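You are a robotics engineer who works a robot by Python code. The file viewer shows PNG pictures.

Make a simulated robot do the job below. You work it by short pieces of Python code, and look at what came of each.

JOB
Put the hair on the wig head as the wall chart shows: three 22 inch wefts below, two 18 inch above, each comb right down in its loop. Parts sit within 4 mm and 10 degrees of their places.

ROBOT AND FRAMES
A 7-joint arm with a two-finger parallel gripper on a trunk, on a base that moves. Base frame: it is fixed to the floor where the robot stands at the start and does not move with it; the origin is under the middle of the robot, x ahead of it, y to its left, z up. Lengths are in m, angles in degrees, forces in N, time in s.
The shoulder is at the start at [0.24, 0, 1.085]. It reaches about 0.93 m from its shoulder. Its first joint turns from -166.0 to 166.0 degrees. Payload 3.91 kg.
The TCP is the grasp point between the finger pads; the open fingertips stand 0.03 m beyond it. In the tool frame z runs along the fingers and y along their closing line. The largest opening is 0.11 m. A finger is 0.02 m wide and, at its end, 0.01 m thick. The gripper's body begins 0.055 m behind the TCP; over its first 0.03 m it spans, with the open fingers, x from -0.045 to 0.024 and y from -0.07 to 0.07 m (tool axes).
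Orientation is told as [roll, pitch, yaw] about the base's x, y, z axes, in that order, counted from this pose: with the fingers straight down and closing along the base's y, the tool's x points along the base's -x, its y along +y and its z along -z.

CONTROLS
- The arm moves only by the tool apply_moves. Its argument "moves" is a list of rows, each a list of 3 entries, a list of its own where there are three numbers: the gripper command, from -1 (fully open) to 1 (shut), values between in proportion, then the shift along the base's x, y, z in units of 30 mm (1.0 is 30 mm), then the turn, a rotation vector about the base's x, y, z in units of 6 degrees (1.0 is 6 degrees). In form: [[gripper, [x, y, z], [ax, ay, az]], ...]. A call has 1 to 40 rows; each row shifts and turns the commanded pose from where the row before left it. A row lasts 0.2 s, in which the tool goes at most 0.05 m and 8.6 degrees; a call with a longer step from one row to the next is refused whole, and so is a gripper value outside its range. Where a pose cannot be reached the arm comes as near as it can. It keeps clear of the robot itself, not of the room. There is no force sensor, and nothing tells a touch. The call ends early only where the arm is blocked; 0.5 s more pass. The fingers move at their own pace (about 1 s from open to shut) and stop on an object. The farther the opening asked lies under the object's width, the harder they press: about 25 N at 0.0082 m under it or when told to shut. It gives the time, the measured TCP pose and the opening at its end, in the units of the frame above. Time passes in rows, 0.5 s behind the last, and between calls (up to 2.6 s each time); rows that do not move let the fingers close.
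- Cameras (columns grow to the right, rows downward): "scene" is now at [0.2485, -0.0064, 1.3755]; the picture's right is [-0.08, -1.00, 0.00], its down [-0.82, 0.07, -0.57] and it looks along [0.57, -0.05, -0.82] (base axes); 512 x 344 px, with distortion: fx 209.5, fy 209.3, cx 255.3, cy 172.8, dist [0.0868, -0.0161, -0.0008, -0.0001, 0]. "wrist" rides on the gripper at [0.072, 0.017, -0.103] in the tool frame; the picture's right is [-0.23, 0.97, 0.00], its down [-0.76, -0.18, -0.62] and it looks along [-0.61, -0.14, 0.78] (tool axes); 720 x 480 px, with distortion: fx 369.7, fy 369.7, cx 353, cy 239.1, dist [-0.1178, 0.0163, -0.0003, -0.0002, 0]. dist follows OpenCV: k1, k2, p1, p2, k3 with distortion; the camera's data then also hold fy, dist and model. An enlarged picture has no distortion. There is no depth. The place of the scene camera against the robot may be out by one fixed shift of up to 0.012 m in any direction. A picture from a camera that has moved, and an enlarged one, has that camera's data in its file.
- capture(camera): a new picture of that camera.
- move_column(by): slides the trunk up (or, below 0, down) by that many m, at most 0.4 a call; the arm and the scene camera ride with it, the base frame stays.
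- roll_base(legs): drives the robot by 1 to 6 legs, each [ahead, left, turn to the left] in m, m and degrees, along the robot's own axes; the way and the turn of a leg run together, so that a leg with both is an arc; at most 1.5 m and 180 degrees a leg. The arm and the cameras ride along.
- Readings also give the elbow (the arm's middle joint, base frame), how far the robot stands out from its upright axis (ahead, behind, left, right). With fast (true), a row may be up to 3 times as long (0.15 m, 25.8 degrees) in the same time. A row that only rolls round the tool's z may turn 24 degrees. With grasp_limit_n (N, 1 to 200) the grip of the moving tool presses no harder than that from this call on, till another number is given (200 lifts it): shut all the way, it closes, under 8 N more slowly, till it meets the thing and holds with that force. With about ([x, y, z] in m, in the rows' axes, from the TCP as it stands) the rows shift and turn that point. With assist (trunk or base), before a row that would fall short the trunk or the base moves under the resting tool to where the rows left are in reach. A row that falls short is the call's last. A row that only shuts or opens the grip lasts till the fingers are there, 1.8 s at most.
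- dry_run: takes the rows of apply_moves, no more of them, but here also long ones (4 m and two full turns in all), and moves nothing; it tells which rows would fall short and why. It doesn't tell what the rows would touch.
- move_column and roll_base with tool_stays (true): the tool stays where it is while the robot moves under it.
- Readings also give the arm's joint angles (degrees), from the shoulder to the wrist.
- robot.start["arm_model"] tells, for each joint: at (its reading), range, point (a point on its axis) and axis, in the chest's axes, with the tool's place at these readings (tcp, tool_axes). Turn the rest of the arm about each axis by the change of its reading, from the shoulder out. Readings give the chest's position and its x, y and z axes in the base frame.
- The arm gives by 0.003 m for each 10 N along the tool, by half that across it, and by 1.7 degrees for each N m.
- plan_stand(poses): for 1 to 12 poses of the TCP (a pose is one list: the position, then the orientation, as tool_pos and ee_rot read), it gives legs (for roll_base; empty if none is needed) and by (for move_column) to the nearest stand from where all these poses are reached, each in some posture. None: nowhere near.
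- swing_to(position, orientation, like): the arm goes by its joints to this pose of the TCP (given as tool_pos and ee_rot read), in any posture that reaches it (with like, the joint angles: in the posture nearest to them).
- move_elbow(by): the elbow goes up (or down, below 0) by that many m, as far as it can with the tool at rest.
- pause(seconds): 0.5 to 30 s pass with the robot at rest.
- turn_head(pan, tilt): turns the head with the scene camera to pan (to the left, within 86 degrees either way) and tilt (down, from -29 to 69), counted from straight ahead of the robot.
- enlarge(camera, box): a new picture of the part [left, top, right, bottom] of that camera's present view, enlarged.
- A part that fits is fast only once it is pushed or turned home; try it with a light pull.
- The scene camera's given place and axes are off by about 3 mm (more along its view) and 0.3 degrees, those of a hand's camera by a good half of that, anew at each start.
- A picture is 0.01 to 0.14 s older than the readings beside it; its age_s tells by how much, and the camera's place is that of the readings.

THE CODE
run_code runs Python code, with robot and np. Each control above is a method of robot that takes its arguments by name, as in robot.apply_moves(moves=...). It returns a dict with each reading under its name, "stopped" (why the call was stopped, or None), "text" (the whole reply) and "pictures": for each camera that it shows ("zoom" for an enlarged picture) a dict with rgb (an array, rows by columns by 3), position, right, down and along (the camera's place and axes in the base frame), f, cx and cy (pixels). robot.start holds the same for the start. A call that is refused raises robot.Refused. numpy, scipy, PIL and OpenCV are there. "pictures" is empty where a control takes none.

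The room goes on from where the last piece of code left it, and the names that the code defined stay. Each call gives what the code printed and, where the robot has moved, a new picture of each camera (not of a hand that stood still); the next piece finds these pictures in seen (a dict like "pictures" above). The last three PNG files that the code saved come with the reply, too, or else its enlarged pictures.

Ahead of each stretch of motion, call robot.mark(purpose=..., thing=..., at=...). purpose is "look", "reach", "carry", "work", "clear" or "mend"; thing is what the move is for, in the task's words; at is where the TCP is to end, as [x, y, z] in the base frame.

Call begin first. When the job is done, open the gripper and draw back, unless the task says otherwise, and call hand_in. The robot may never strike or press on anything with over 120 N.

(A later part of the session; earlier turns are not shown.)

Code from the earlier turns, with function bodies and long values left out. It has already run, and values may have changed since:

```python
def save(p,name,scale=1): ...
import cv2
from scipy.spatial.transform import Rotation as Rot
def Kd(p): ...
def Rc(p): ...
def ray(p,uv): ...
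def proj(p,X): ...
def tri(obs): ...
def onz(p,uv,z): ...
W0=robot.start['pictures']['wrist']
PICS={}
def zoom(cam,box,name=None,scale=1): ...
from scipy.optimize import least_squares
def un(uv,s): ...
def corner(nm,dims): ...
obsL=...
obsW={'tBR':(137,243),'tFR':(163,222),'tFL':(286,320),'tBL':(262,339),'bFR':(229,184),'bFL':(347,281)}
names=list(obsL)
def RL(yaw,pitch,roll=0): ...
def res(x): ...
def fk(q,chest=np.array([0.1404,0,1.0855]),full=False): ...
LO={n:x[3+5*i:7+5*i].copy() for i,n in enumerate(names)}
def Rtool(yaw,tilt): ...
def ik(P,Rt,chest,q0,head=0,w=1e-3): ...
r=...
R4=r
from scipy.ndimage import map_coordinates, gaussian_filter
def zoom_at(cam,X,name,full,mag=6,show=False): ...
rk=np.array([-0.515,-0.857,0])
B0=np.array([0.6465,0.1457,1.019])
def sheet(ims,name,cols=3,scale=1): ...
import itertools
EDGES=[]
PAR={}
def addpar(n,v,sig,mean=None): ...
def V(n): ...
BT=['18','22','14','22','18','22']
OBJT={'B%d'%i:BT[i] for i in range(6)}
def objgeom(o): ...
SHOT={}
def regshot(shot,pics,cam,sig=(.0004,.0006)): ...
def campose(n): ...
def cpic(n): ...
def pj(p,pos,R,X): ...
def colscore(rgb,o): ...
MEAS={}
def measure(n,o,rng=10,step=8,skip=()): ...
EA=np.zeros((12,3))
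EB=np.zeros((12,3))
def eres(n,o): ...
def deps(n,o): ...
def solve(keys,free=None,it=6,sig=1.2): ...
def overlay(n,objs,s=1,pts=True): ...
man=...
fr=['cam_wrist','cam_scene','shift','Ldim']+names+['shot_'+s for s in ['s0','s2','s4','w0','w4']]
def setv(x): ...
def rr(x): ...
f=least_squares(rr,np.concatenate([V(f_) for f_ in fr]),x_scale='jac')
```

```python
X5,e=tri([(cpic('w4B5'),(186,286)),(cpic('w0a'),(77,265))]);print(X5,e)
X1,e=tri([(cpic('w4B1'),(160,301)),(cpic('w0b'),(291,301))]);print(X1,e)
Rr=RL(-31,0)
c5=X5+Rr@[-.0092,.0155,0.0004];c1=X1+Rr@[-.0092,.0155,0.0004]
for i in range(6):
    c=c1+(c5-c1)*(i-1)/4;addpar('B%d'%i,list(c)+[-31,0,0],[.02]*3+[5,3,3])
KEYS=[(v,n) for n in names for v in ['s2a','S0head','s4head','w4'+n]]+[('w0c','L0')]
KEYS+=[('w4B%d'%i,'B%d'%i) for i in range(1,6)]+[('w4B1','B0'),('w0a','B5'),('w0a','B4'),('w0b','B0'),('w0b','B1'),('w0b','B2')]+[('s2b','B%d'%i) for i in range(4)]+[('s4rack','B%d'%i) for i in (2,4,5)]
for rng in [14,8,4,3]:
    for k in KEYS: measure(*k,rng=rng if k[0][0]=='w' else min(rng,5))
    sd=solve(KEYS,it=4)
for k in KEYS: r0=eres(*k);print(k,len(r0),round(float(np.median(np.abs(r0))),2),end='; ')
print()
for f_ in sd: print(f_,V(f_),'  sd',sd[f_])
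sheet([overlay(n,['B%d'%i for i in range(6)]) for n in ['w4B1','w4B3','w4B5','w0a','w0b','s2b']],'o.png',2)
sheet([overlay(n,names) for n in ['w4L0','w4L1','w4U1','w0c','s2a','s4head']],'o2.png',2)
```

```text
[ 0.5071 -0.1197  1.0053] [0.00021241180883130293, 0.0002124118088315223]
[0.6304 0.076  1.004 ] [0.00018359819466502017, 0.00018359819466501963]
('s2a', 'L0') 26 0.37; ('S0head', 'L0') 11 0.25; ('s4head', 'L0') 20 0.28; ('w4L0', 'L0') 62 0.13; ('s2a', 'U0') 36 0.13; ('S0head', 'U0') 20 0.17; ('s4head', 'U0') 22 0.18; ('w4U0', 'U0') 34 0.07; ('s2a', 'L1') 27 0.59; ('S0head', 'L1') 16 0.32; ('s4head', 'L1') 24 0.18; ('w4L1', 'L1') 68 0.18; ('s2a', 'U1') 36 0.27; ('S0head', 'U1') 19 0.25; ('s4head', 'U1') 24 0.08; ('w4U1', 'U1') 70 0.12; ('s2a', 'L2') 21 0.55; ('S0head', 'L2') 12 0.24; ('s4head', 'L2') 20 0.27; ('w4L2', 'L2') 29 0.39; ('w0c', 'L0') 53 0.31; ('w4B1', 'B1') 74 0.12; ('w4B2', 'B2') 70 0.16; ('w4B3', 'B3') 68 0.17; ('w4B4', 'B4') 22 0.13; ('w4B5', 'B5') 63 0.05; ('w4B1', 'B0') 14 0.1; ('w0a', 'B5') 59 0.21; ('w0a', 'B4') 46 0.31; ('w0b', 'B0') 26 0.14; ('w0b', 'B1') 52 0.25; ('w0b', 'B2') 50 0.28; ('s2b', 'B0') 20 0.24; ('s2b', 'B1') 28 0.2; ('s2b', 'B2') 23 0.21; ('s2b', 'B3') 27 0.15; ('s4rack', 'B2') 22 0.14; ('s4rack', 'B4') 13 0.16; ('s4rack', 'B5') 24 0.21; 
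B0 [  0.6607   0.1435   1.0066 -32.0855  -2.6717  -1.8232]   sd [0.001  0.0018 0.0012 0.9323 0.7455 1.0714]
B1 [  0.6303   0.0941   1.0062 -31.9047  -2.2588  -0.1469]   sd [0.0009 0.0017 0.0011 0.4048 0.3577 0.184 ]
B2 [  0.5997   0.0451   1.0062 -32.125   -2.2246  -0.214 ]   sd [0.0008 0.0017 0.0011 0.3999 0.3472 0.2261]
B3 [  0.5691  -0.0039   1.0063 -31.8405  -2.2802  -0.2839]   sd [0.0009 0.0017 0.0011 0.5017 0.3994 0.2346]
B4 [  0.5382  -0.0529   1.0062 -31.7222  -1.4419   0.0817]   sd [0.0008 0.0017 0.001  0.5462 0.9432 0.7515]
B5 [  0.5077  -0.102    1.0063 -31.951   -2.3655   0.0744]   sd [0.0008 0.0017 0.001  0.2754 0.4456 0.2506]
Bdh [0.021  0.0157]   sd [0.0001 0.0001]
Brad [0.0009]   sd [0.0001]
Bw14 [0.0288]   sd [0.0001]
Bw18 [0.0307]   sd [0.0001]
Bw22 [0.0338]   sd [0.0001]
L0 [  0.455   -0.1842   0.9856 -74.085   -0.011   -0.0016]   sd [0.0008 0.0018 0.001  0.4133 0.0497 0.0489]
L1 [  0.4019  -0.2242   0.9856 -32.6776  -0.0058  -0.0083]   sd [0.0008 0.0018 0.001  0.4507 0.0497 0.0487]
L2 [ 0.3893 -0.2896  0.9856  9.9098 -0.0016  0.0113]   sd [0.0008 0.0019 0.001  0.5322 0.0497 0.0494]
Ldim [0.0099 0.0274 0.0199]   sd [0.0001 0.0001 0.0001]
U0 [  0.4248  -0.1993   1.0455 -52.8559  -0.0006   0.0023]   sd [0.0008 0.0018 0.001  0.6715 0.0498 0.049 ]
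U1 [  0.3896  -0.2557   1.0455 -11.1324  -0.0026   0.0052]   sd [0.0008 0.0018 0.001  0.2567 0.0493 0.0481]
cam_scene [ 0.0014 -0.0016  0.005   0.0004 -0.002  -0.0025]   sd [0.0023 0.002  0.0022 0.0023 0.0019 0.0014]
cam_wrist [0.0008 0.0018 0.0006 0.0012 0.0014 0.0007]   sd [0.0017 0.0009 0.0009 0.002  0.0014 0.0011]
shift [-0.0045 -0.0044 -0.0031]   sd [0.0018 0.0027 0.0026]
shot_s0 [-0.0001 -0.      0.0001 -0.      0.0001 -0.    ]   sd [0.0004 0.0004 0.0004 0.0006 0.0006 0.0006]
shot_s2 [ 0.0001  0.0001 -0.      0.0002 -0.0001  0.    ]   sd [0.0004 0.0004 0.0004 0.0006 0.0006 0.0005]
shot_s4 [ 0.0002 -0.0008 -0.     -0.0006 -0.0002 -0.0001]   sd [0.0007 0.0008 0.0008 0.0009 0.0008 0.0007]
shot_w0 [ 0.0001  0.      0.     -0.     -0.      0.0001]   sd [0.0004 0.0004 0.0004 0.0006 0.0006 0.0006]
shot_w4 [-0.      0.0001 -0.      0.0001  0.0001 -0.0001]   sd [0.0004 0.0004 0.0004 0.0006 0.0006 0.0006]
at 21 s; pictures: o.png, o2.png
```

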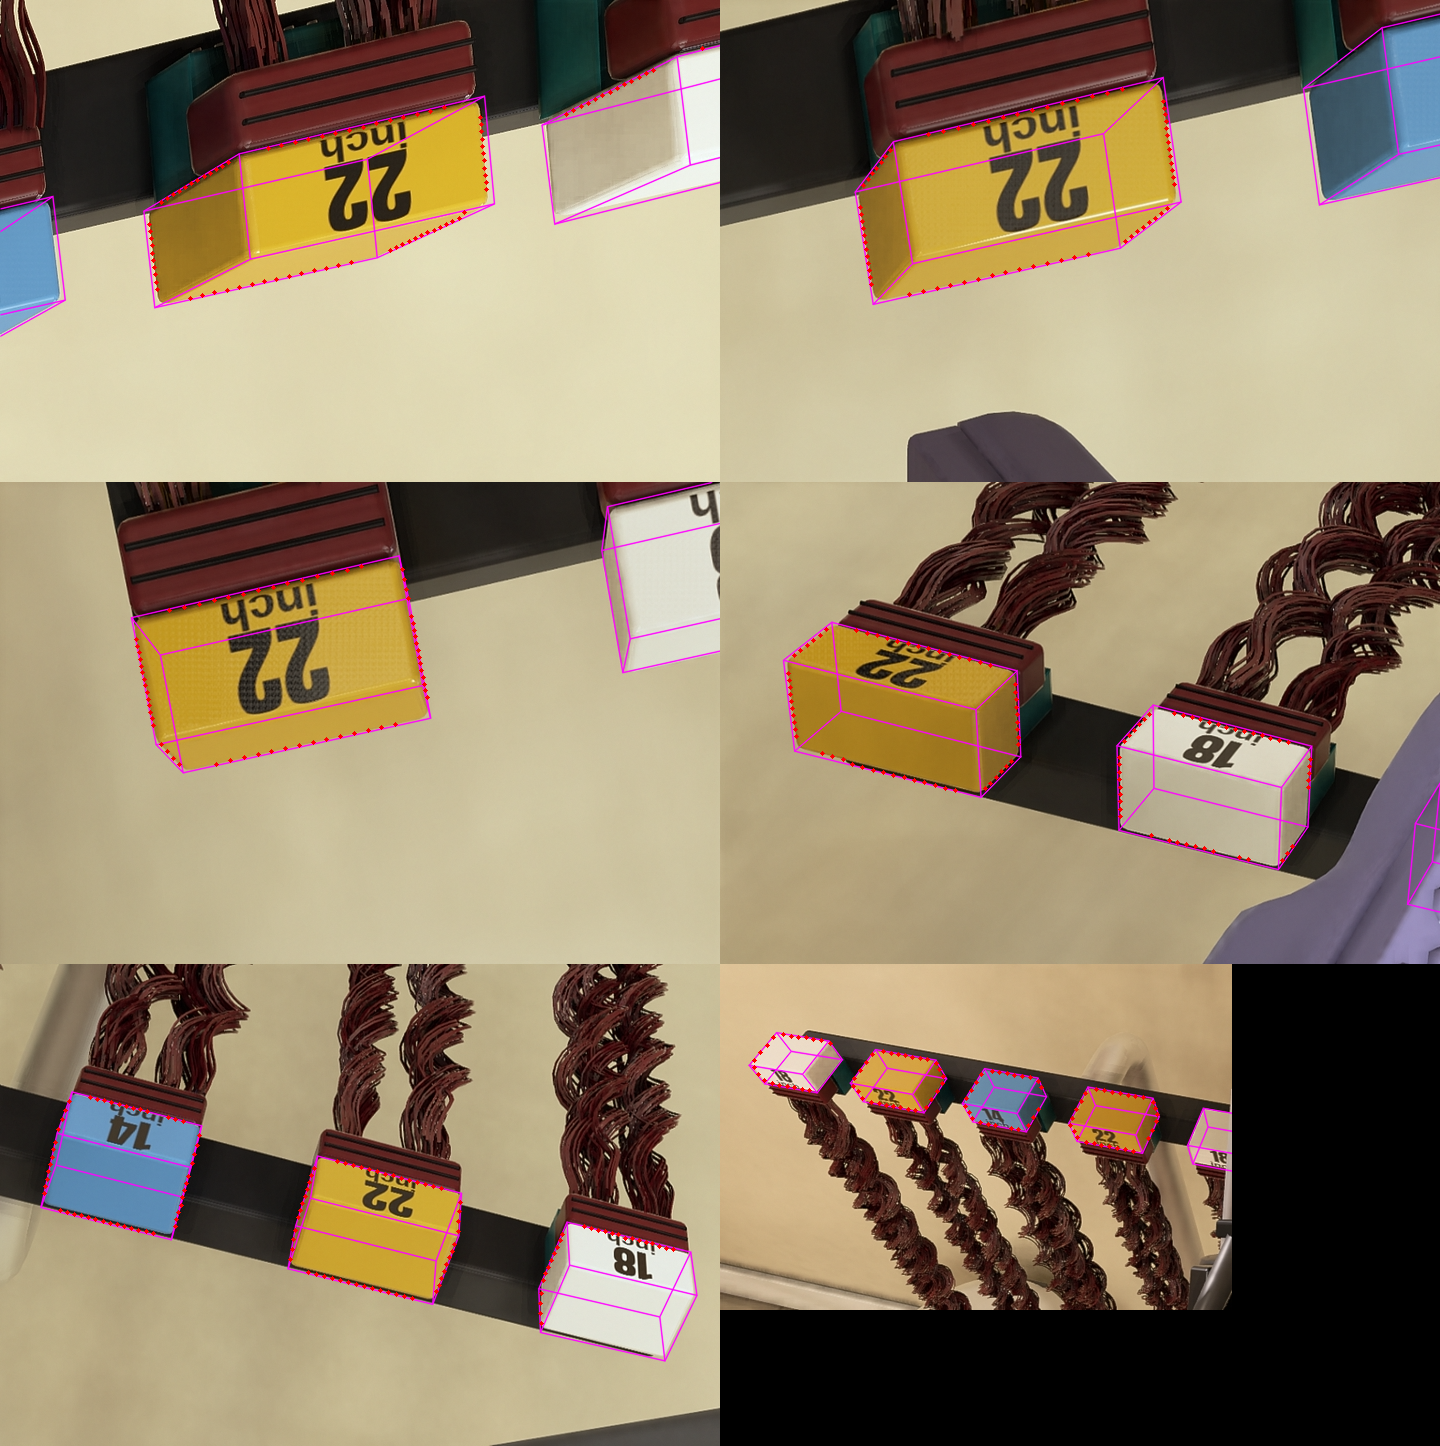

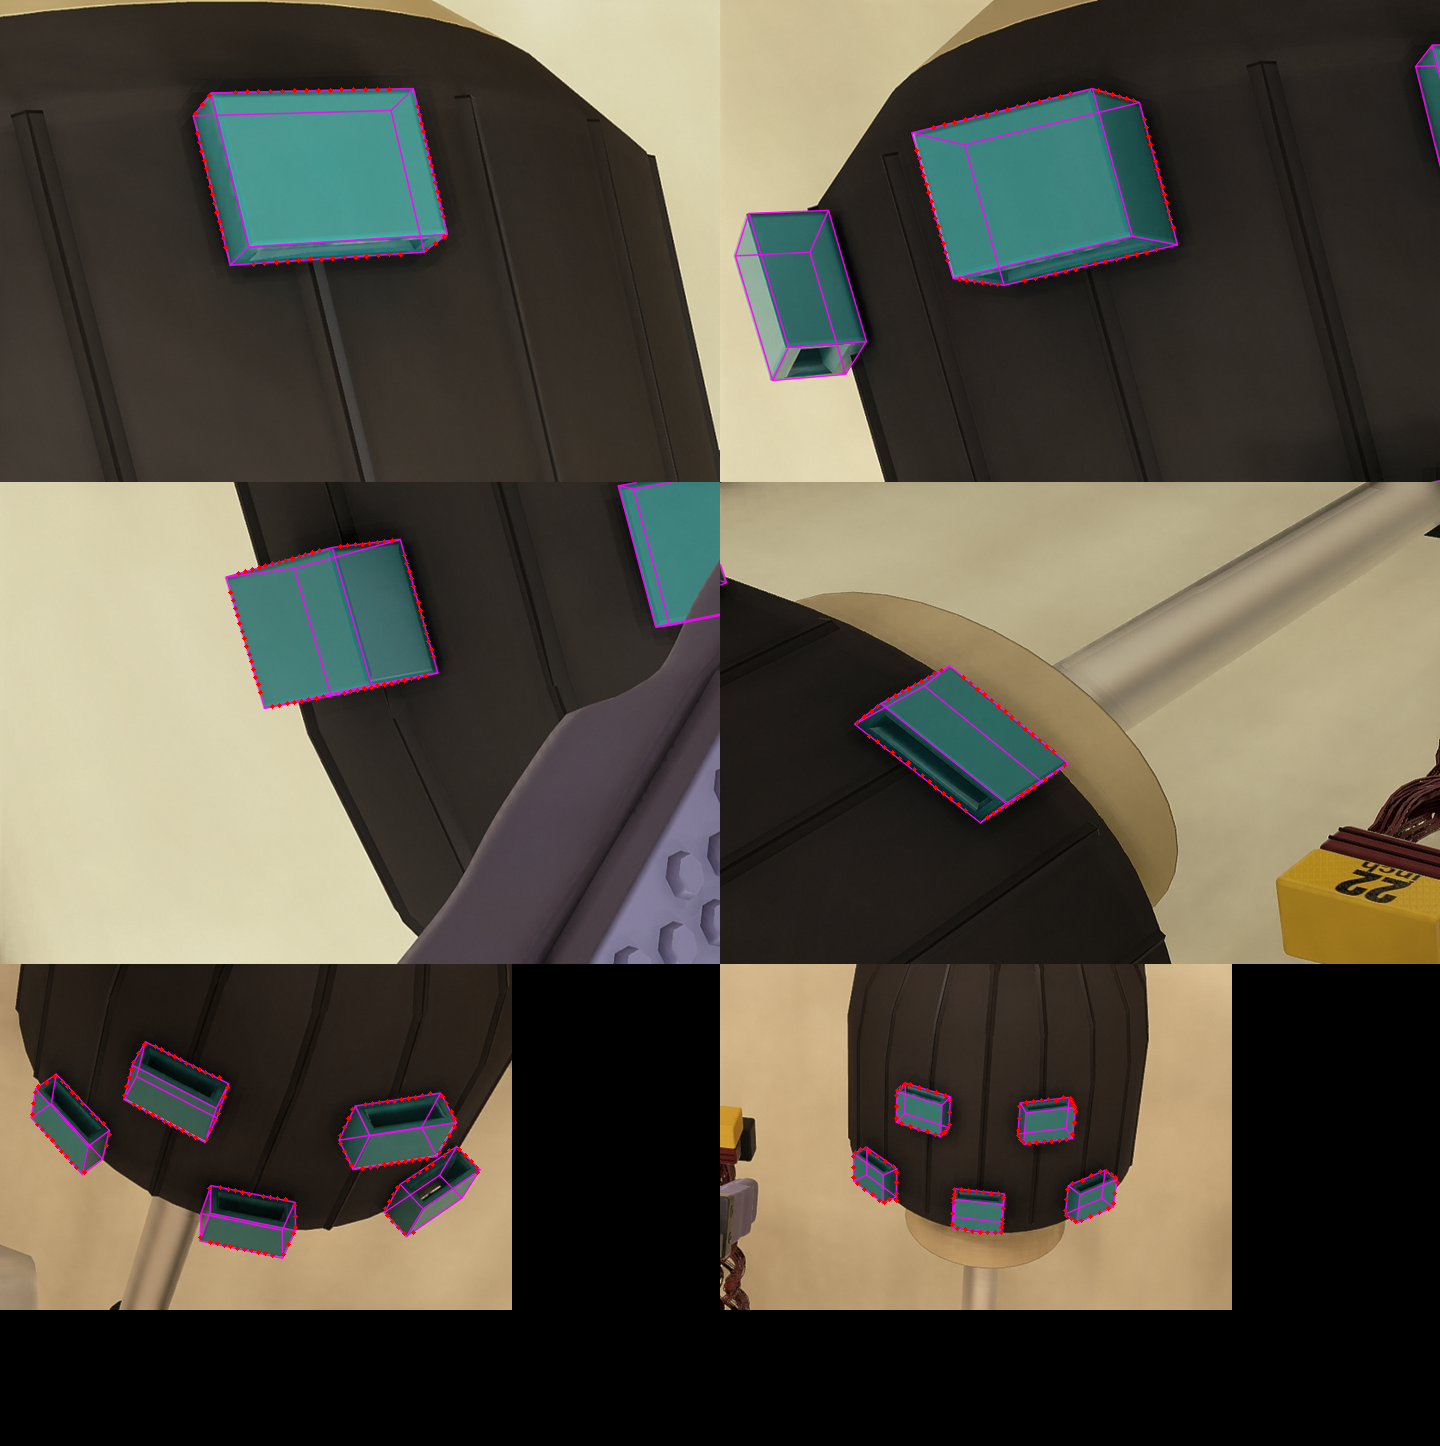

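```python
for i in range(6):
    b=V('B%d'%i);addpar('H%d'%i,list(b[:3]+RL(-32,0)@[.007,0,-.016])+[-32,0,0],[.01]*3+[.1,.05,.05])
zoom('wrist',[160,170,280,250],'fR');zoom('wrist',[460,110,580,190],'fL')
regshot('w4',['fR','fL'],'wrist')
sheet([overlay(n,['H%d'%i for i in range(6)]) for n in ['w4B1','w4B2','w4B3','w0a']],'o.png',2)
sheet([PICS['fR'],PICS['fL']],'o2.png',2)
```

```text
at 21 s; pictures: fL.png, o.png, o2.png
```

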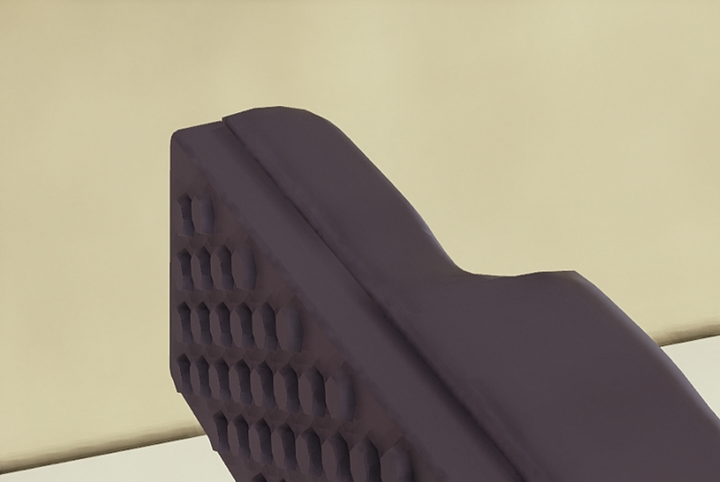

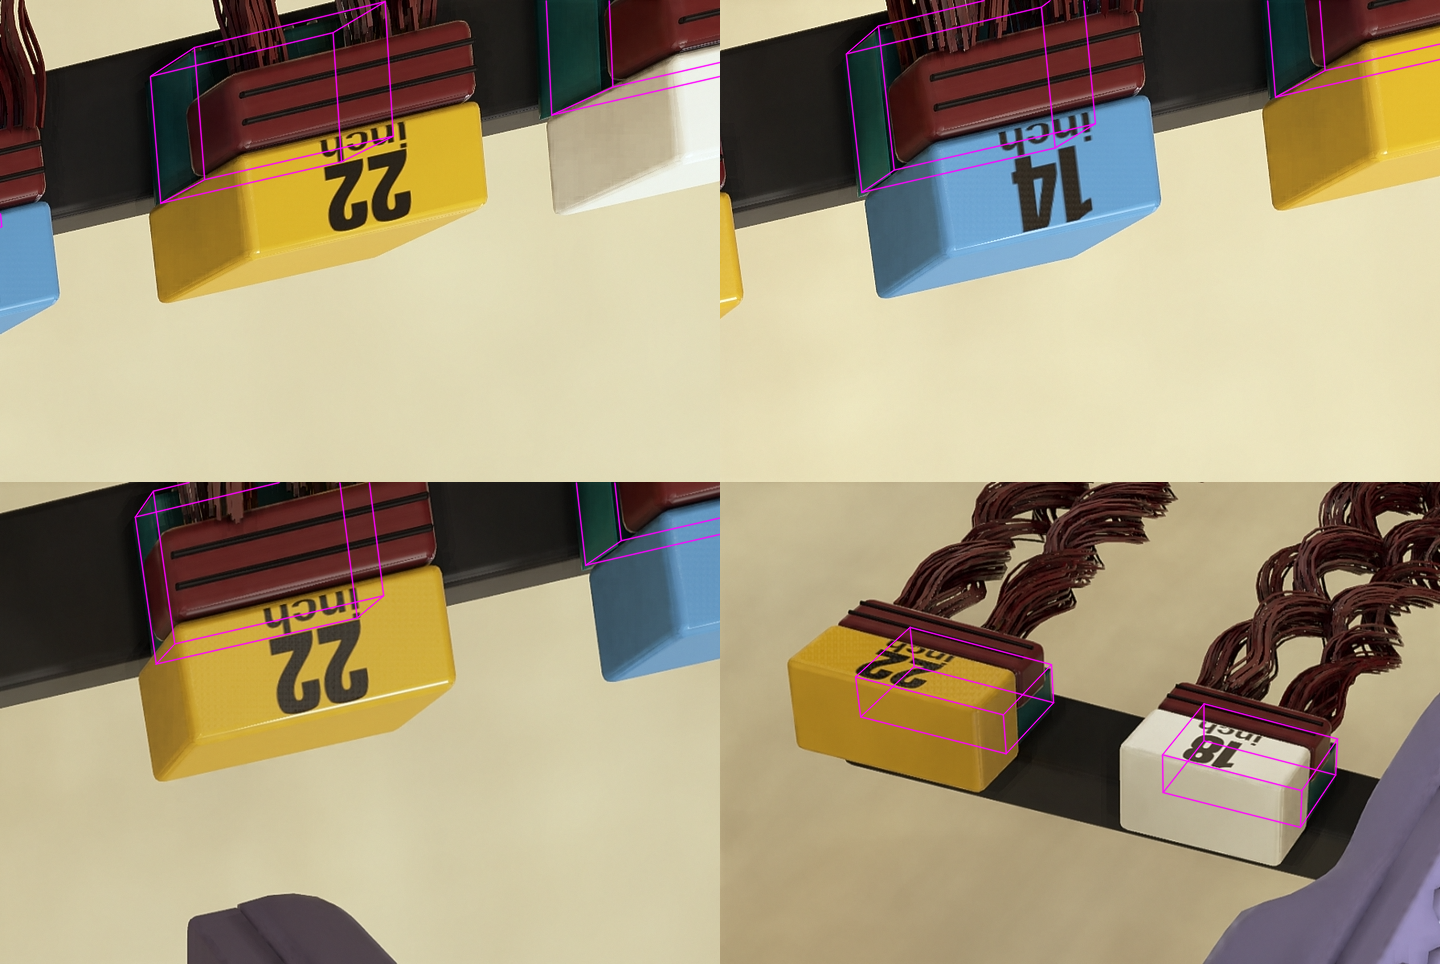

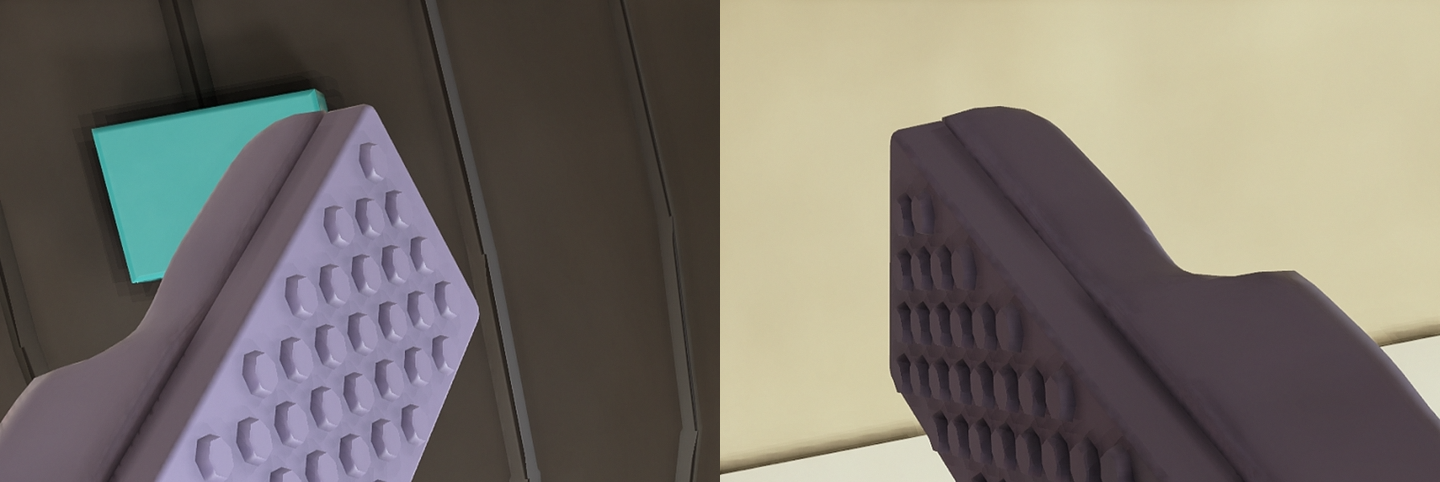

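```python
def Rrd(r): return Rot.from_euler('xyz',r['ee_rot'],degrees=True).as_matrix()@np.diag([-1.,1,-1])
def Prd(r): return np.array(r['tool_pos'])
P4=np.array([0.378,-0.016,1.061]);Rt4=Rtool(-31,60)
for n,uv,y in [('fR',(370,102),-.055),('fR',(481,311),-.055),('fL',(170,132),.055),('fL',(170,377),.055)]:
    for pp in (PICS[n],cpic(n)):
        o,v=ray(pp,uv);o=Rt4.T@(o-P4);v=Rt4.T@v;print(n,o+v*(y-o[1])/v[1],end='   ')
    print()
for nm,rr_,Pn,Rn in [('W0',robot.start,np.array([.4444,.1861,1.2201]),Rtool(0,0)),('W4',R4,P4,Rt4)]:
    p=PICS[nm]
    print(nm,Rrd(rr_).T@(p['position']-Prd(rr_)),Rn.T@(p['position']-Pn));print(Rc(p)@Rrd(rr_));print(Rc(p)@Rn)
# holder corners picked by hand: bottom-back-right etc.
for n,o,c,uv in [('w4B2','H2','bBR',(122,54)),('w4B2','H2','tBR',(137,198)),('w4B2','H2','bFR',(155,32)),('w4B1','H1','bBR',(147,79)),('w4B1','H0','tBR',(540,119)),('w4B3','H3','bBR',(133,35)),('w0a','H5','bFL',(330,187)),('w0a','H5','bBL',(332,226)),('w0a','H4','bFL',(614,262))]:
    d=V('Ldim');X=V(o)[:3]+RL(*V(o)[3:])@corner(c,(d[1],d[0],d[2]));print(n,o,c,proj(cpic(n),X)[0]-uv)
# circle through loops
C=np.array([V(n)[:2] for n in names]);ang=np.radians([-42,-21,0,21,42])
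f=least_squares(lambda x:(x[:2]-x[2]*np.stack([np.cos(ang+x[3]),np.sin(ang+x[3])],1)-C).ravel(),[.48,-.27,.09,-.55]);print(f.x,np.degrees(f.x[3]),f.fun*1000)
```

```text
fR [ 0.0115 -0.055   0.0299]   fR [ 0.0094 -0.055   0.0291]   
fR [-0.0079 -0.055   0.0301]   fR [-0.01   -0.055   0.0292]   
fL [0.0127 0.055  0.0275]   fL [0.0106 0.055  0.0267]   
fL [-0.0062  0.055   0.0274]   fL [-0.0083  0.055   0.0266]   
W0 [ 0.0733  0.0159 -0.1028] [ 0.074   0.0164 -0.1031]
[[-0.2291  0.9734 -0.0001]
 [-0.7624 -0.1794 -0.6218]
 [-0.6053 -0.1424  0.7833]]
[[-0.2274  0.9738 -0.0005]
 [-0.7616 -0.1781 -0.6231]
 [-0.6069 -0.1413  0.7822]]
W4 [ 0.0736  0.018  -0.1037] [ 0.0743  0.0172 -0.1038]
[[-0.2271  0.9739 -0.0017]
 [-0.7624 -0.1789 -0.6219]
 [-0.606  -0.1398  0.7831]]
[[-0.2271  0.9739  0.0017]
 [-0.7624 -0.1767 -0.6225]
 [-0.606  -0.1426  0.7826]]
w4B2 H2 bBR [ 3.8158 -0.5623]
w4B2 H2 tBR [ 4.3815 -6.0895]
w4B2 H2 bFR [ 2.9208 -6.4409]
w4B1 H1 bBR [ 2.9549 -3.0402]
w4B1 H0 tBR [11.2655 -4.4087]
w4B3 H3 bBR [ 1.8144 -0.4339]
w0a H5 bFL [ 0.9779 -4.9247]
w0a H5 bBL [ 1.1017 -5.797 ]
w0a H4 bFL [ 3.0448 -5.5498]
[ 0.4807 -0.2734  0.0928 -0.5577] -31.955382919913784 [ 0.0002  0.0595 -0.0086 -0.0266  0.0565 -0.0573 -0.0205 -0.016  -0.0276  0.0405]
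at 21 s; pictures: none, as the robot has not moved
```

```python
from scipy.spatial.transform import Slerp
CMD={'P':P4.copy(),'R':Rt4.copy(),'g':-1.0}
def gopen(o): return float(np.clip(1-2*o/0.11,-1,1))
def plan(wps,vmax=0.12,wmax=25,acc=0.2,blend=0.02,g=None,vend=None,start=None):
    # wps: list of (P,R); rounded polyline with a smooth speed profile -> list of (P,R,g) each 0.2 s
    st=start or CMD
    Ps=np.array([st['P']]+[w[0] for w in wps]);Rs=Rot.from_matrix(np.array([st['R']]+[w[1] for w in wps]))
    rv=(Rs*Rs[0].inv()).as_rotvec();k=vmax/np.radians(wmax)
    X=np.c_[Ps,rv*k];pts=[X[0]];bl=np.broadcast_to(blend,(max(len(X)-2,1),))
    for i in range(1,len(X)-1):
        a=X[i-1]-X[i];b=X[i+1]-X[i];la,lb=np.linalg.norm(a),np.linalg.norm(b)
        A=X[i]+a/la*min(bl[i-1],la*(0.5 if i>1 else .95));B=X[i]+b/lb*min(bl[i-1],lb*(0.5 if i<len(X)-2 else .95))
        pts+=[(1-t)**2*A+2*t*(1-t)*X[i]+t*t*B for t in np.linspace(0,1,15)]
    pts.append(X[-1]);pts=np.array(pts);s=np.r_[0,np.cumsum(np.linalg.norm(np.diff(pts,axis=0),axis=1))];L=s[-1]
    T=max(1.875*L/vmax*0.85,np.sqrt(5.77*L/acc),0.4);n=int(np.ceil(T/0.2));t=np.arange(1,n+1)/n
    u=L*(10*t**3-15*t**4+6*t**5)*0.5+L*0.5*(1-np.cos(np.pi*t))/2
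    out=[]
    for ui,ti in zip(u,t):
        x=np.array([np.interp(ui,s,pts[:,j]) for j in range(6)])
        gi=st['g'] if g is None else (g(ti) if callable(g) else g)
        out.append((x[:3],(Rot.from_rotvec(x[3:]/k)*Rs[0]).as_matrix(),gi))
    return out
def torows(tr):
    P,R=CMD['P'],CMD['R'];rows=[]
    for p,Rr_,g in tr:
        rows.append([float(g),((p-P)/0.03).tolist(),(np.degrees(Rot.from_matrix(Rr_@R.T).as_rotvec())/6).tolist()]);P,R=p,Rr_
    return rows
LOG=[]
def run(tr,**kw):
    r=robot.apply_moves(moves=torows(tr),**kw)
    CMD.update(P=tr[-1][0].copy(),R=tr[-1][1].copy(),g=tr[-1][2]);LOG.append((dict(CMD),r))
    print('rows',len(tr),'t',r['clock'],'stopped',r['stopped'],'pos err mm',np.round((Prd(r)-CMD['P'])*1000,1),'rot err',np.round(np.degrees(Rot.from_matrix(Rrd(r)@CMD['R'].T).as_rotvec()),2),'open',r['opening'])
    print('  q',r['joint angles'],'elbow',r['elbow'],'chest',r['chest position'])
    return r
def grasp_pose(b,tilt=60,yaw=-32):
    c=objgeom(b)[0];Rt=Rtool(yaw,tilt);tip=c+RL(yaw,0)@[.003,0,.0005]
    return tip-0.03*Rt[:,2],Rt
Pg,Rg=grasp_pose('B5');print(Pg)
tr=plan([(Pg-0.045*Rg[:,2],Rg),(Pg,Rg)],vmax=0.10,blend=0.025,g=gopen(0.048))
print(robot.dry_run(moves=torows(tr))['text'])
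robot.mark(purpose="reach", thing="22 inch weft", at=Pg.tolist())
r=run(tr)
```

```text
[ 0.4884 -0.09    1.014 ]
every row is in reach
rows 12 t 23.3 stopped None pos err mm [-1.7  0.6 -0.1] rot err [ 0.11  0.17 -0.1 ] open 0.0479
  q [-43.6, 103.0, 94.2, 110.5, -50.3, -38.3, -62.2] elbow [0.1596, 0.315, 1.1623] chest [-0.2196, 0.1008, 1.0845]
at 23 s; pictures: scene, wrist
```

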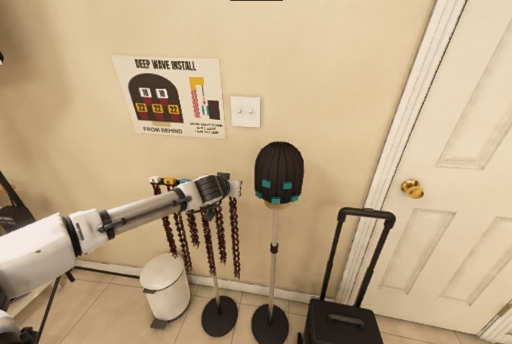

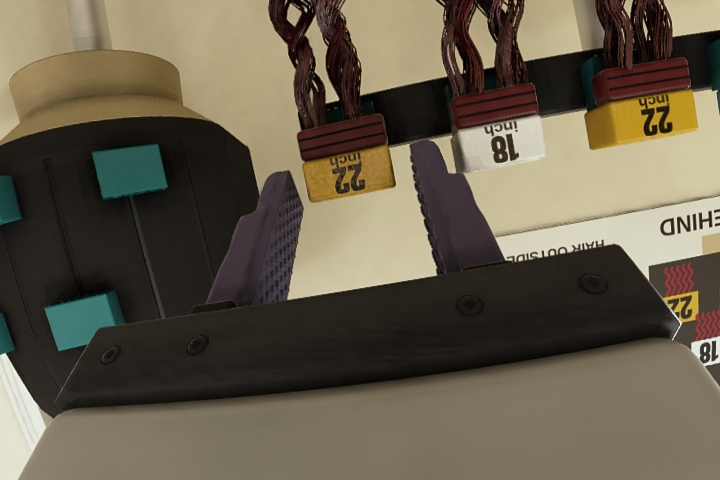

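```python
def zoom_obj(cam,o,name,full,margin=1.5):
    c,Ro,hs,rad=objgeom(o);uv=proj(full,c+((EA*(hs+rad))@Ro.T));uv=np.r_[uv,proj(full,c+((EB*(hs+rad))@Ro.T))]
    H,W=full['rgb'].shape[:2];ext=(uv.max(0)-uv.min(0))*margin;mag=min(6,W/ext[0],H/ext[1]);cen=(uv.max(0)+uv.min(0))/2
    if not(0<cen[0]<W and 0<cen[1]<H) or (c-full['position'])@full['along']<0.03: return None
    w,h=W/mag,H/mag;l=int(np.clip(cen[0]-w/2,0,W-w));t=int(np.clip(cen[1]-h/2,0,H-h))
    PICS[name]=robot.enlarge(camera=cam,box=[l,t,int(l+w),int(t+h)])['pictures']['zoom'];return name
def shoot(shot,objs,cam='wrist',rngs=(20,8,4,3),sig=(.0006,.001),add=True):
    full=robot.capture(camera=cam)['pictures'][cam];PICS[shot]=full;ks=[]
    for o in objs:
        if zoom_obj(cam,o,shot+o,full): ks.append((shot+o,o))
    regshot(shot,[k[0] for k in ks],cam,sig)
    return ks
def refit(ks,free,rngs=(20,8,4,3)):
    for rng in rngs:
        for k in ks: measure(*k,rng=rng)
        sd=solve(ks,free=free,it=4)
    print([(k[0],len(MEAS[k]),round(float(np.median(np.abs(eres(*k)))),2) if len(MEAS[k]) else None) for k in ks]);return sd
TC=np.array([0.0741,0.0168,-0.1034]);RC=Rot.from_matrix([Rc(W0)@Rtool(0,0),Rc(PICS['W4'])@Rt4,Rc(PICS['W4'])@Rrd(R4)]).mean().as_matrix()
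def tool_from_cam(p): 
    Rt=Rc(p).T@RC;return np.array(p['position'])-Rt@TC,Rt
ks=shoot('w5',['B5','B4','B3','L0','U0'])
Pt,Rt=tool_from_cam(PICS['w5']);print('cam-derived tool minus cmd',(Pt-CMD['P'])*1000,np.degrees(Rot.from_matrix(Rt@CMD['R'].T).as_rotvec()))
refit(ks,['shot_w5']);print(V('shot_w5'))
KEYS+=ks;sd=solve(KEYS)
for f_ in sd: print(f_,V(f_))
sheet([overlay(k[0],[k[1]]) for k in ks],'o.png',2)
```

```text
cam-derived tool minus cmd [-1.1598  0.9932  0.5645] [ 0.109   0.0897 -0.1346]
[('w5B5', 55, 0.23), ('w5B4', 14, 0.57), ('w5B3', 78, 0.37), ('w5L0', 62, 0.43), ('w5U0', 55, 0.32)]
[-0.0001 -0.0006  0.0008 -0.0007 -0.0004  0.0009]
B0 [  0.6602   0.1438   1.0064 -32.0984  -2.6612  -1.9401]
B1 [  0.6298   0.0944   1.0062 -31.9626  -2.2479  -0.1555]
B2 [  0.5994   0.0454   1.0062 -32.0636  -2.1995  -0.2119]
B3 [  0.5687  -0.0035   1.0062 -31.4946  -2.2493  -0.0326]
B4 [  0.5379  -0.0525   1.0062 -31.5754  -0.9414   0.175 ]
B5 [  0.5075  -0.1016   1.0064 -32.0136  -2.1997   0.0506]
Bdh [0.021  0.0156]
Brad [0.0009]
Bw14 [0.0288]
Bw18 [0.0307]
Bw22 [0.0337]
L0 [  0.4549  -0.1838   0.9856 -73.8124  -0.0155   0.0025]
L1 [  0.4018  -0.2237   0.9857 -32.5915  -0.005   -0.0094]
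L2 [ 0.3893 -0.2891  0.9857  9.964  -0.0018  0.0114]
Ldim [0.0099 0.0274 0.0199]
U0 [  0.4246  -0.1987   1.0455 -53.2653  -0.002    0.0031]
U1 [  0.3895  -0.2551   1.0455 -11.0345  -0.0013   0.0058]
cam_scene [ 0.0013 -0.0012  0.005   0.0002 -0.0023 -0.0019]
cam_wrist [0.0009 0.0017 0.0007 0.0006 0.001  0.0012]
shift [-0.0044 -0.0041 -0.0032]
shot_s0 [-0.0001 -0.      0.0001  0.      0.0001 -0.    ]
shot_s2 [ 0.0001  0.0001 -0.      0.0002 -0.0001  0.    ]
shot_s4 [ 0.0001 -0.0009  0.0001 -0.0006 -0.0002 -0.0001]
shot_w0 [-0.     -0.      0.0001 -0.0001 -0.      0.0001]
shot_w4 [ 0.0001  0.0003 -0.0002  0.0002  0.0002 -0.0002]
shot_w5 [ 0.     -0.0004  0.0004 -0.0002 -0.0004  0.0005]
at 23 s; pictures: o.png
```

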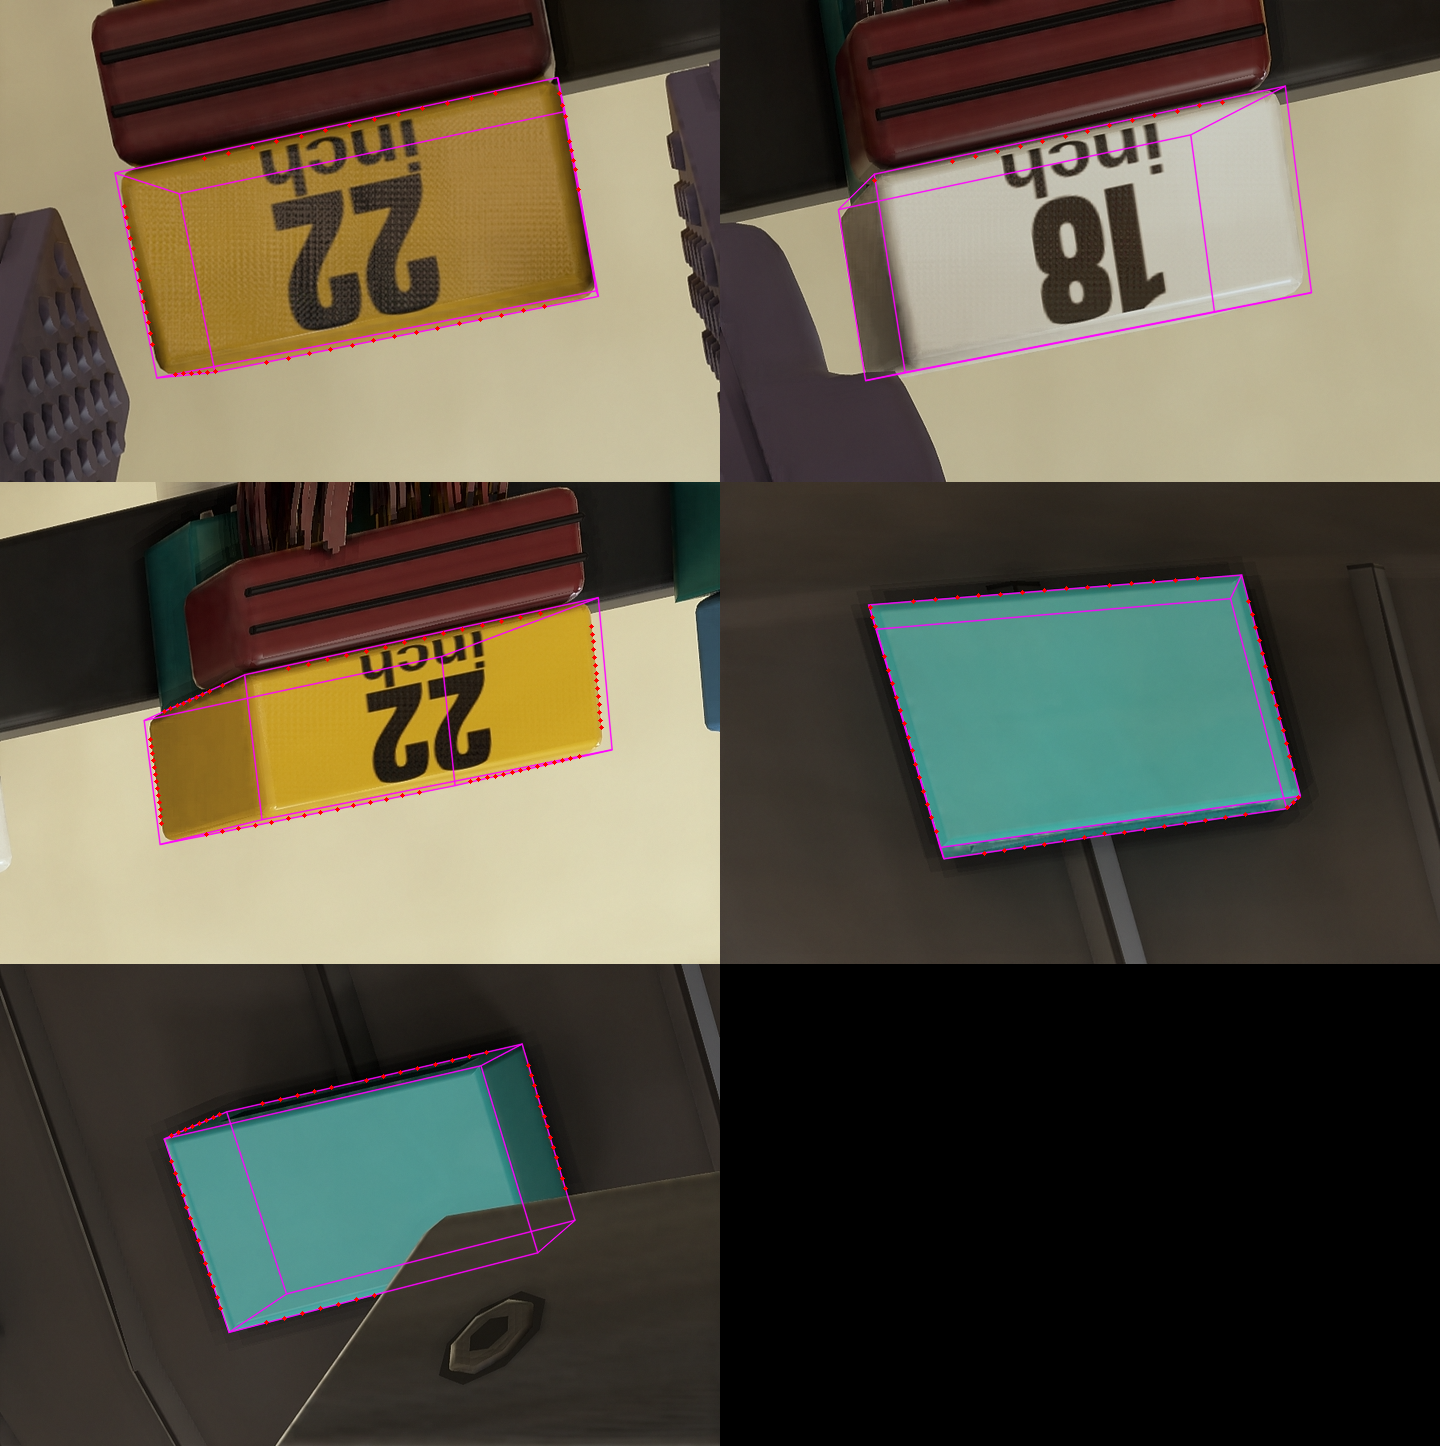

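```python
def handeye():
    c=V('cam_wrist');return TC+RC.T@c[:3],cv2.Rodrigues(c[3:])[0]@RC
def tool_true(picname):
    pos,R=campose(picname);t,Rct=handeye();Rt=R.T@Rct;return pos-Rt@t,Rt
def rel_tool(o,picname):
    Pt,Rt=tool_true(picname);v=V(o);return Rt.T@(v[:3]-Pt),Rt.T@RL(*v[3:])
print(handeye()[0])
Pt,Rt=tool_true('w5B5');print('true tool - cmd',(Pt-CMD['P'])*1000,np.degrees(Rot.from_matrix(Rt@CMD['R'].T).as_rotvec()))
print('true tool w4 - cmd',(tool_true('w4B5')[0]-P4)*1000)
print('block top centre in tool',rel_tool('B5','w5B5')[0])
print('tip rel block centre',RL(-32,0).T@(Pt+0.03*Rt[:,2]-objgeom('B5')[0])*1000)
a=PICS['w5B4']['rgb'].astype(float)
for u,v in [(500,200),(140,280),(650,300),(300,440),(620,40),(575,200)]:
    c=a[v-2:v+3,u-2:u+3].mean((0,1))+3;print(c,(c[0]-c[2])/c.sum())
```

```text
[ 0.0722  0.0172 -0.1039]
true tool - cmd [-0.7391  0.8261  0.1754] [ 0.0926  0.1152 -0.1146]
true tool w4 - cmd [-0.4549  0.5959  0.3017]
block top centre in tool [-0.005  -0.      0.0241]
tip rel block centre [ 2.3157 -0.0013  0.5521]
[201.84 200.88 188.16] 0.023151909017059314
[85.52 74.16 57.6 ] 0.12849779086892488
[188.52 179.16 146.6 ] 0.0815120168001867
[188.64 179.56 147.92] 0.07889638068666201
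[36.08 32.6  27.92] 0.08447204968944096
[188.52 180.08 150.48] 0.073283501579718
at 23 s; pictures: none, as the robot has not moved
```

```python
_old=colscore
def colscore(rgb,o):
    if OBJT.get(o)=='18':
        a=rgb.astype(float)+3;s=a.sum(-1);return ((a[...,0]-a[...,2])/s<0.055)&(s>300)&(a[...,1]>a[...,2]-4)
    return _old(rgb,o)
TIP22=np.array([.002,0,-.0055])
Pg=CMD['P']+[0,0,-0.006]
tr=plan([(Pg,CMD['R'])],vmax=0.03)
tr+=[(Pg,CMD['R'],1.0)]
robot.mark(purpose="reach", thing="22 inch weft", at=Pg.tolist())
r=run(tr)
ks=shoot('w6',['B5','B4','B3','L0','U0'])
st=[k for k in ks if k[1]!='B5']
refit(st,['shot_w6']);print(V('shot_w6'))
OBJT['G5']='22';addpar('G5',V('B5'),[.002]*3+[1,1,1]);refit([('w6B5','G5')],['G5']);print(V('G5'),V('B5'))
Pt,Rt=tool_true('w6B5');print('true tool - cmd',(Pt-CMD['P'])*1000,np.degrees(Rot.from_matrix(Rt@CMD['R'].T).as_rotvec()))
print('tip rel block centre',RL(-32,0).T@(Pt+0.03*Rt[:,2]-objgeom('G5')[0])*1000)
sheet([overlay('w6B5',['G5'])]+[overlay(k[0],[k[1]]) for k in st[:3]],'o.png',2)
```

```text
rows 4 t 25.2 stopped None pos err mm [-1.9  1.  -1.1] rot err [ 0.11  0.17 -0.2 ] open 0.0331
  q [-43.5, 102.2, 94.5, 110.6, -49.2, -38.4, -62.4] elbow [0.1616, 0.3139, 1.1538] chest [-0.2196, 0.1007, 1.0845]
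[('w6B4', 27, 0.95), ('w6B3', 77, 0.27), ('w6L0', 59, 0.16), ('w6U0', 47, 0.21)]
[ 0.0003 -0.0004 -0.0015 -0.0006 -0.0002 -0.0005]
[('w6B5', 35, 0.11)]
[  0.508   -0.1028   1.0065 -31.8629  -2.2665  -0.04  ] [  0.5075  -0.1016   1.0064 -32.0136  -2.1997   0.0506]
true tool - cmd [-0.7924  0.7886  0.1685] [ 0.1368  0.1482 -0.1827]
tip rel block centre [ 1.1139  0.7085 -5.5685]
at 25 s; pictures: scene, wrist, o.png
```

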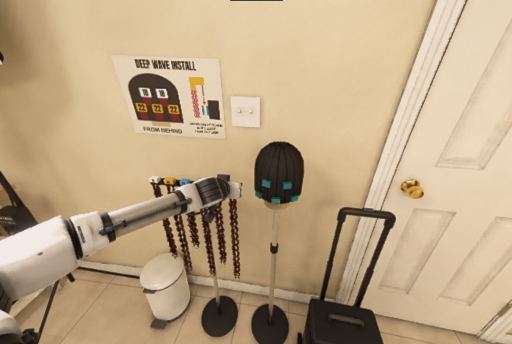

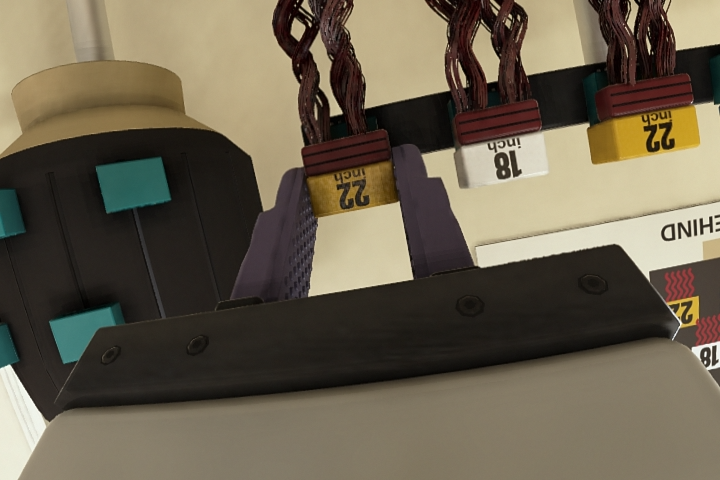

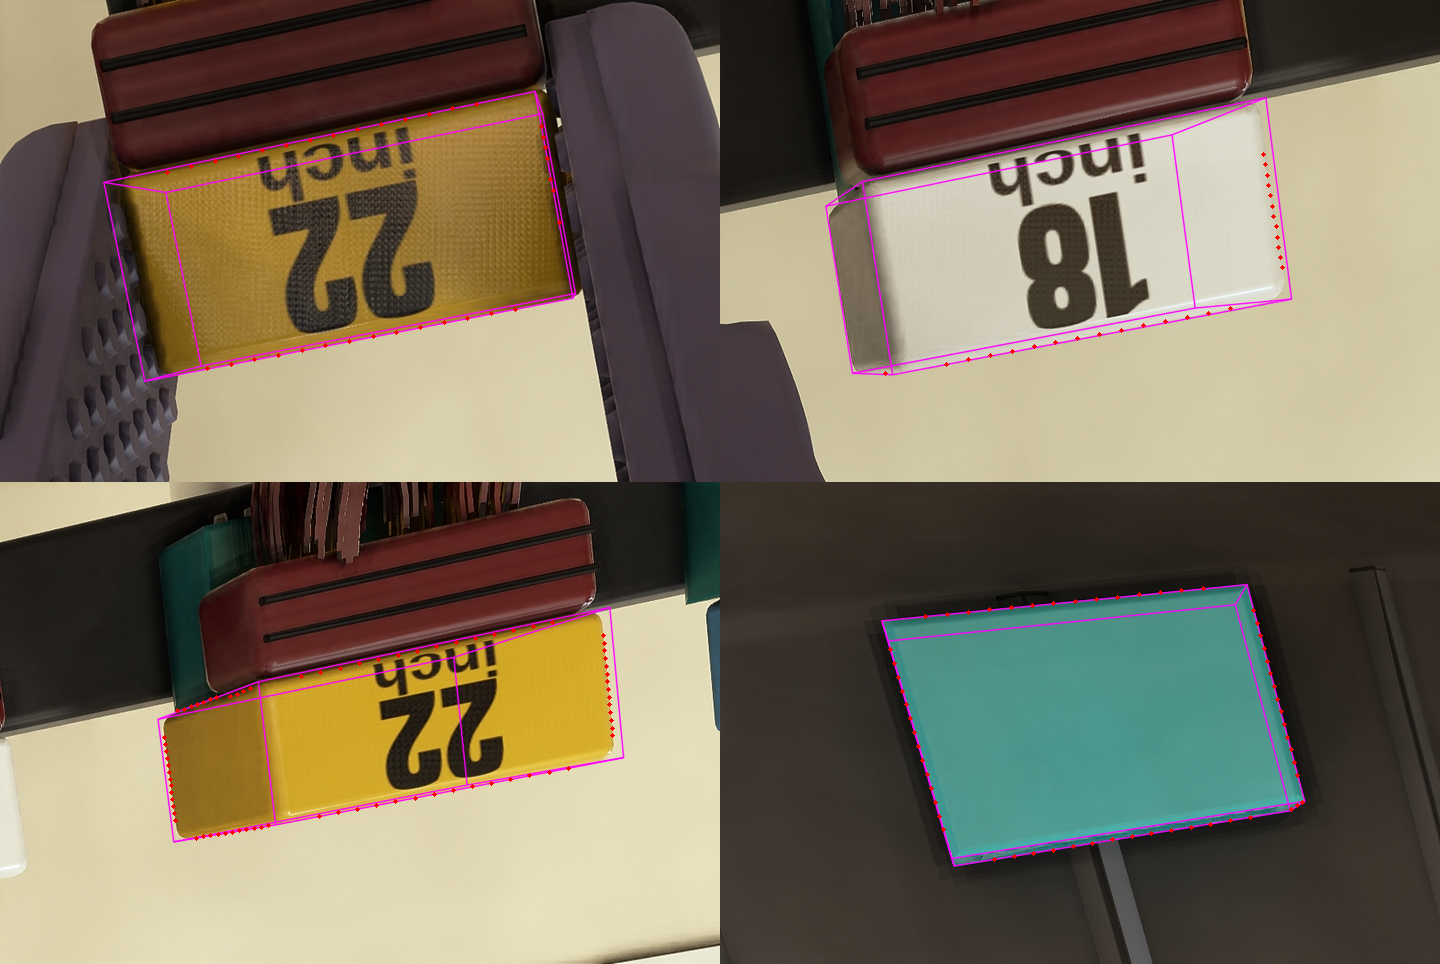

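```python
PPM=14000.
def rectify(n,v,ys=(-.018,.018),zs=(-.029,.001)):
    p=PICS[n];pos,R=campose(n);Ro=RL(*v[3:])
    yy,zz=np.meshgrid(np.arange(ys[1],ys[0],-1/PPM),np.arange(zs[1],zs[0],-1/PPM))
    L=np.stack([np.full(yy.shape,-V('Bdh')[0]/2),yy,zz],-1);X=v[:3]+L.reshape(-1,3)@Ro.T
    uv=pj(p,pos,R,X)[0].reshape(*yy.shape,2).astype(np.float32)
    im=cv2.remap(p['rgb'],uv[...,0],uv[...,1],cv2.INTER_LINEAR);valid=(uv[...,0]>1)&(uv[...,0]<p['rgb'].shape[1]-2)&(uv[...,1]>1)&(uv[...,1]<p['rgb'].shape[0]-2)
    g=np.log(im[...,0].astype(np.float32)+12);g=gaussian_filter(g,2)-gaussian_filter(g,14)
    return im,g,L,uv,valid
def track(nref,vref,n,v0,hw,sig=(.002,.002,.002,1.5,1.5,1.5),verbose=True):
    im0,g0,L,_,val0=rectify(nref,vref);v=np.array(v0,float)
    m=((np.abs(L[...,1])<hw-.0022)&(L[...,2]<-.0022)&cv2.erode(val0.astype(np.uint8),np.ones((45,45))).astype(bool)).astype(np.uint8)
    cs=cv2.goodFeaturesToTrack(g0,45,0.06,16,mask=m,blockSize=9)[:,0].astype(int);h=18
    for S in (45,10,5):
        im,g,_,uv,val=rectify(n,v);gp=np.pad(g,S+h+1);Ls=[];U=[]
        for cx,cy in cs:
            if min(cx,cy)<h or cx+h>=g0.shape[1] or cy+h>=g0.shape[0]: continue
            cc=cv2.matchTemplate(gp[cy+1:cy+2*(S+h)+2,cx+1:cx+2*(S+h)+2],g0[cy-h:cy+h+1,cx-h:cx+h+1],cv2.TM_CCOEFF_NORMED)
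            j,i=np.unravel_index(cc.argmax(),cc.shape)
            if cc.max()<0.75 or min(i,j)==0 or max(i,j)==2*S: continue
            dx=i-S+.5*(cc[j,i-1]-cc[j,i+1])/(cc[j,i-1]-2*cc[j,i]+cc[j,i+1]);dy=j-S+.5*(cc[j-1,i]-cc[j+1,i])/(cc[j-1,i]-2*cc[j,i]+cc[j+1,i])
            Ls.append(L[cy,cx]);U.append([map_coordinates(uv[...,k],[[cy+dy],[cx+dx]],order=1)[0] for k in range(2)])
        Ls=np.array(Ls);U=np.array(U);pos,R=campose(n);sg=np.array(sig)
        def rf(x):
            w=v0+x*sg;e=(pj(PICS[n],pos,R,w[:3]+Ls@RL(*w[3:]).T)[0]-U).ravel()/0.5
            return np.r_[np.sign(e)*np.sqrt(4*np.log1p(e*e/4)),x]
        x=(v-v0)/sg
        if S==45:
            x=least_squares(lambda x:np.r_[(pj(PICS[n],pos,R,(v0+x*sg)[:3]+Ls@RL(*(v0+x*sg)[3:]).T)[0]-U).ravel()/2,x*3],x,loss='soft_l1').x
        f=least_squares(rf,x);v=v0+f.x*sg
    if verbose: print('track n',len(Ls),'med px',round(float(np.median(np.abs(f.fun[:-6])))*.5,2),'shift local mm',np.round(RL(*v0[3:]).T@(v[:3]-v0[:3])*1000,2),'rot',np.round(v[3:]-v0[3:],2),'sd',np.sqrt(np.diag(np.linalg.inv(f.jac.T@f.jac)))*sg)
    return v
vref5=V('B5').copy()
V('G5')[:]=track('w5B5',vref5,'w6B5',vref5.copy(),.017)
INH=rel_tool('G5','w6B5');print(INH)
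print('tip rel block centre',RL(-32,0).T@(Pt+0.03*Rt[:,2]-objgeom('G5')[0])*1000)
sheet([rectify('w5B5',vref5)[0],rectify('w6B5',V('G5'))[0]],'o.png',2)
```

```text
track n 30 med px 0.1 shift local mm [-0.14  0.42  0.  ] rot [0.17 0.27 0.  ] sd [0.0002 0.0003 0.0002 0.8712 0.9494 0.102 ]
(array([-0.0101,  0.0005,  0.021 ]), array([[-0.5317,  0.0028, -0.8468],
       [ 0.0059,  1.    , -0.0005],
       [ 0.8468, -0.0052, -0.5318]]))
tip rel block centre [ 2.4517 -0.5123 -5.4716]
at 25 s; pictures: o.png
```

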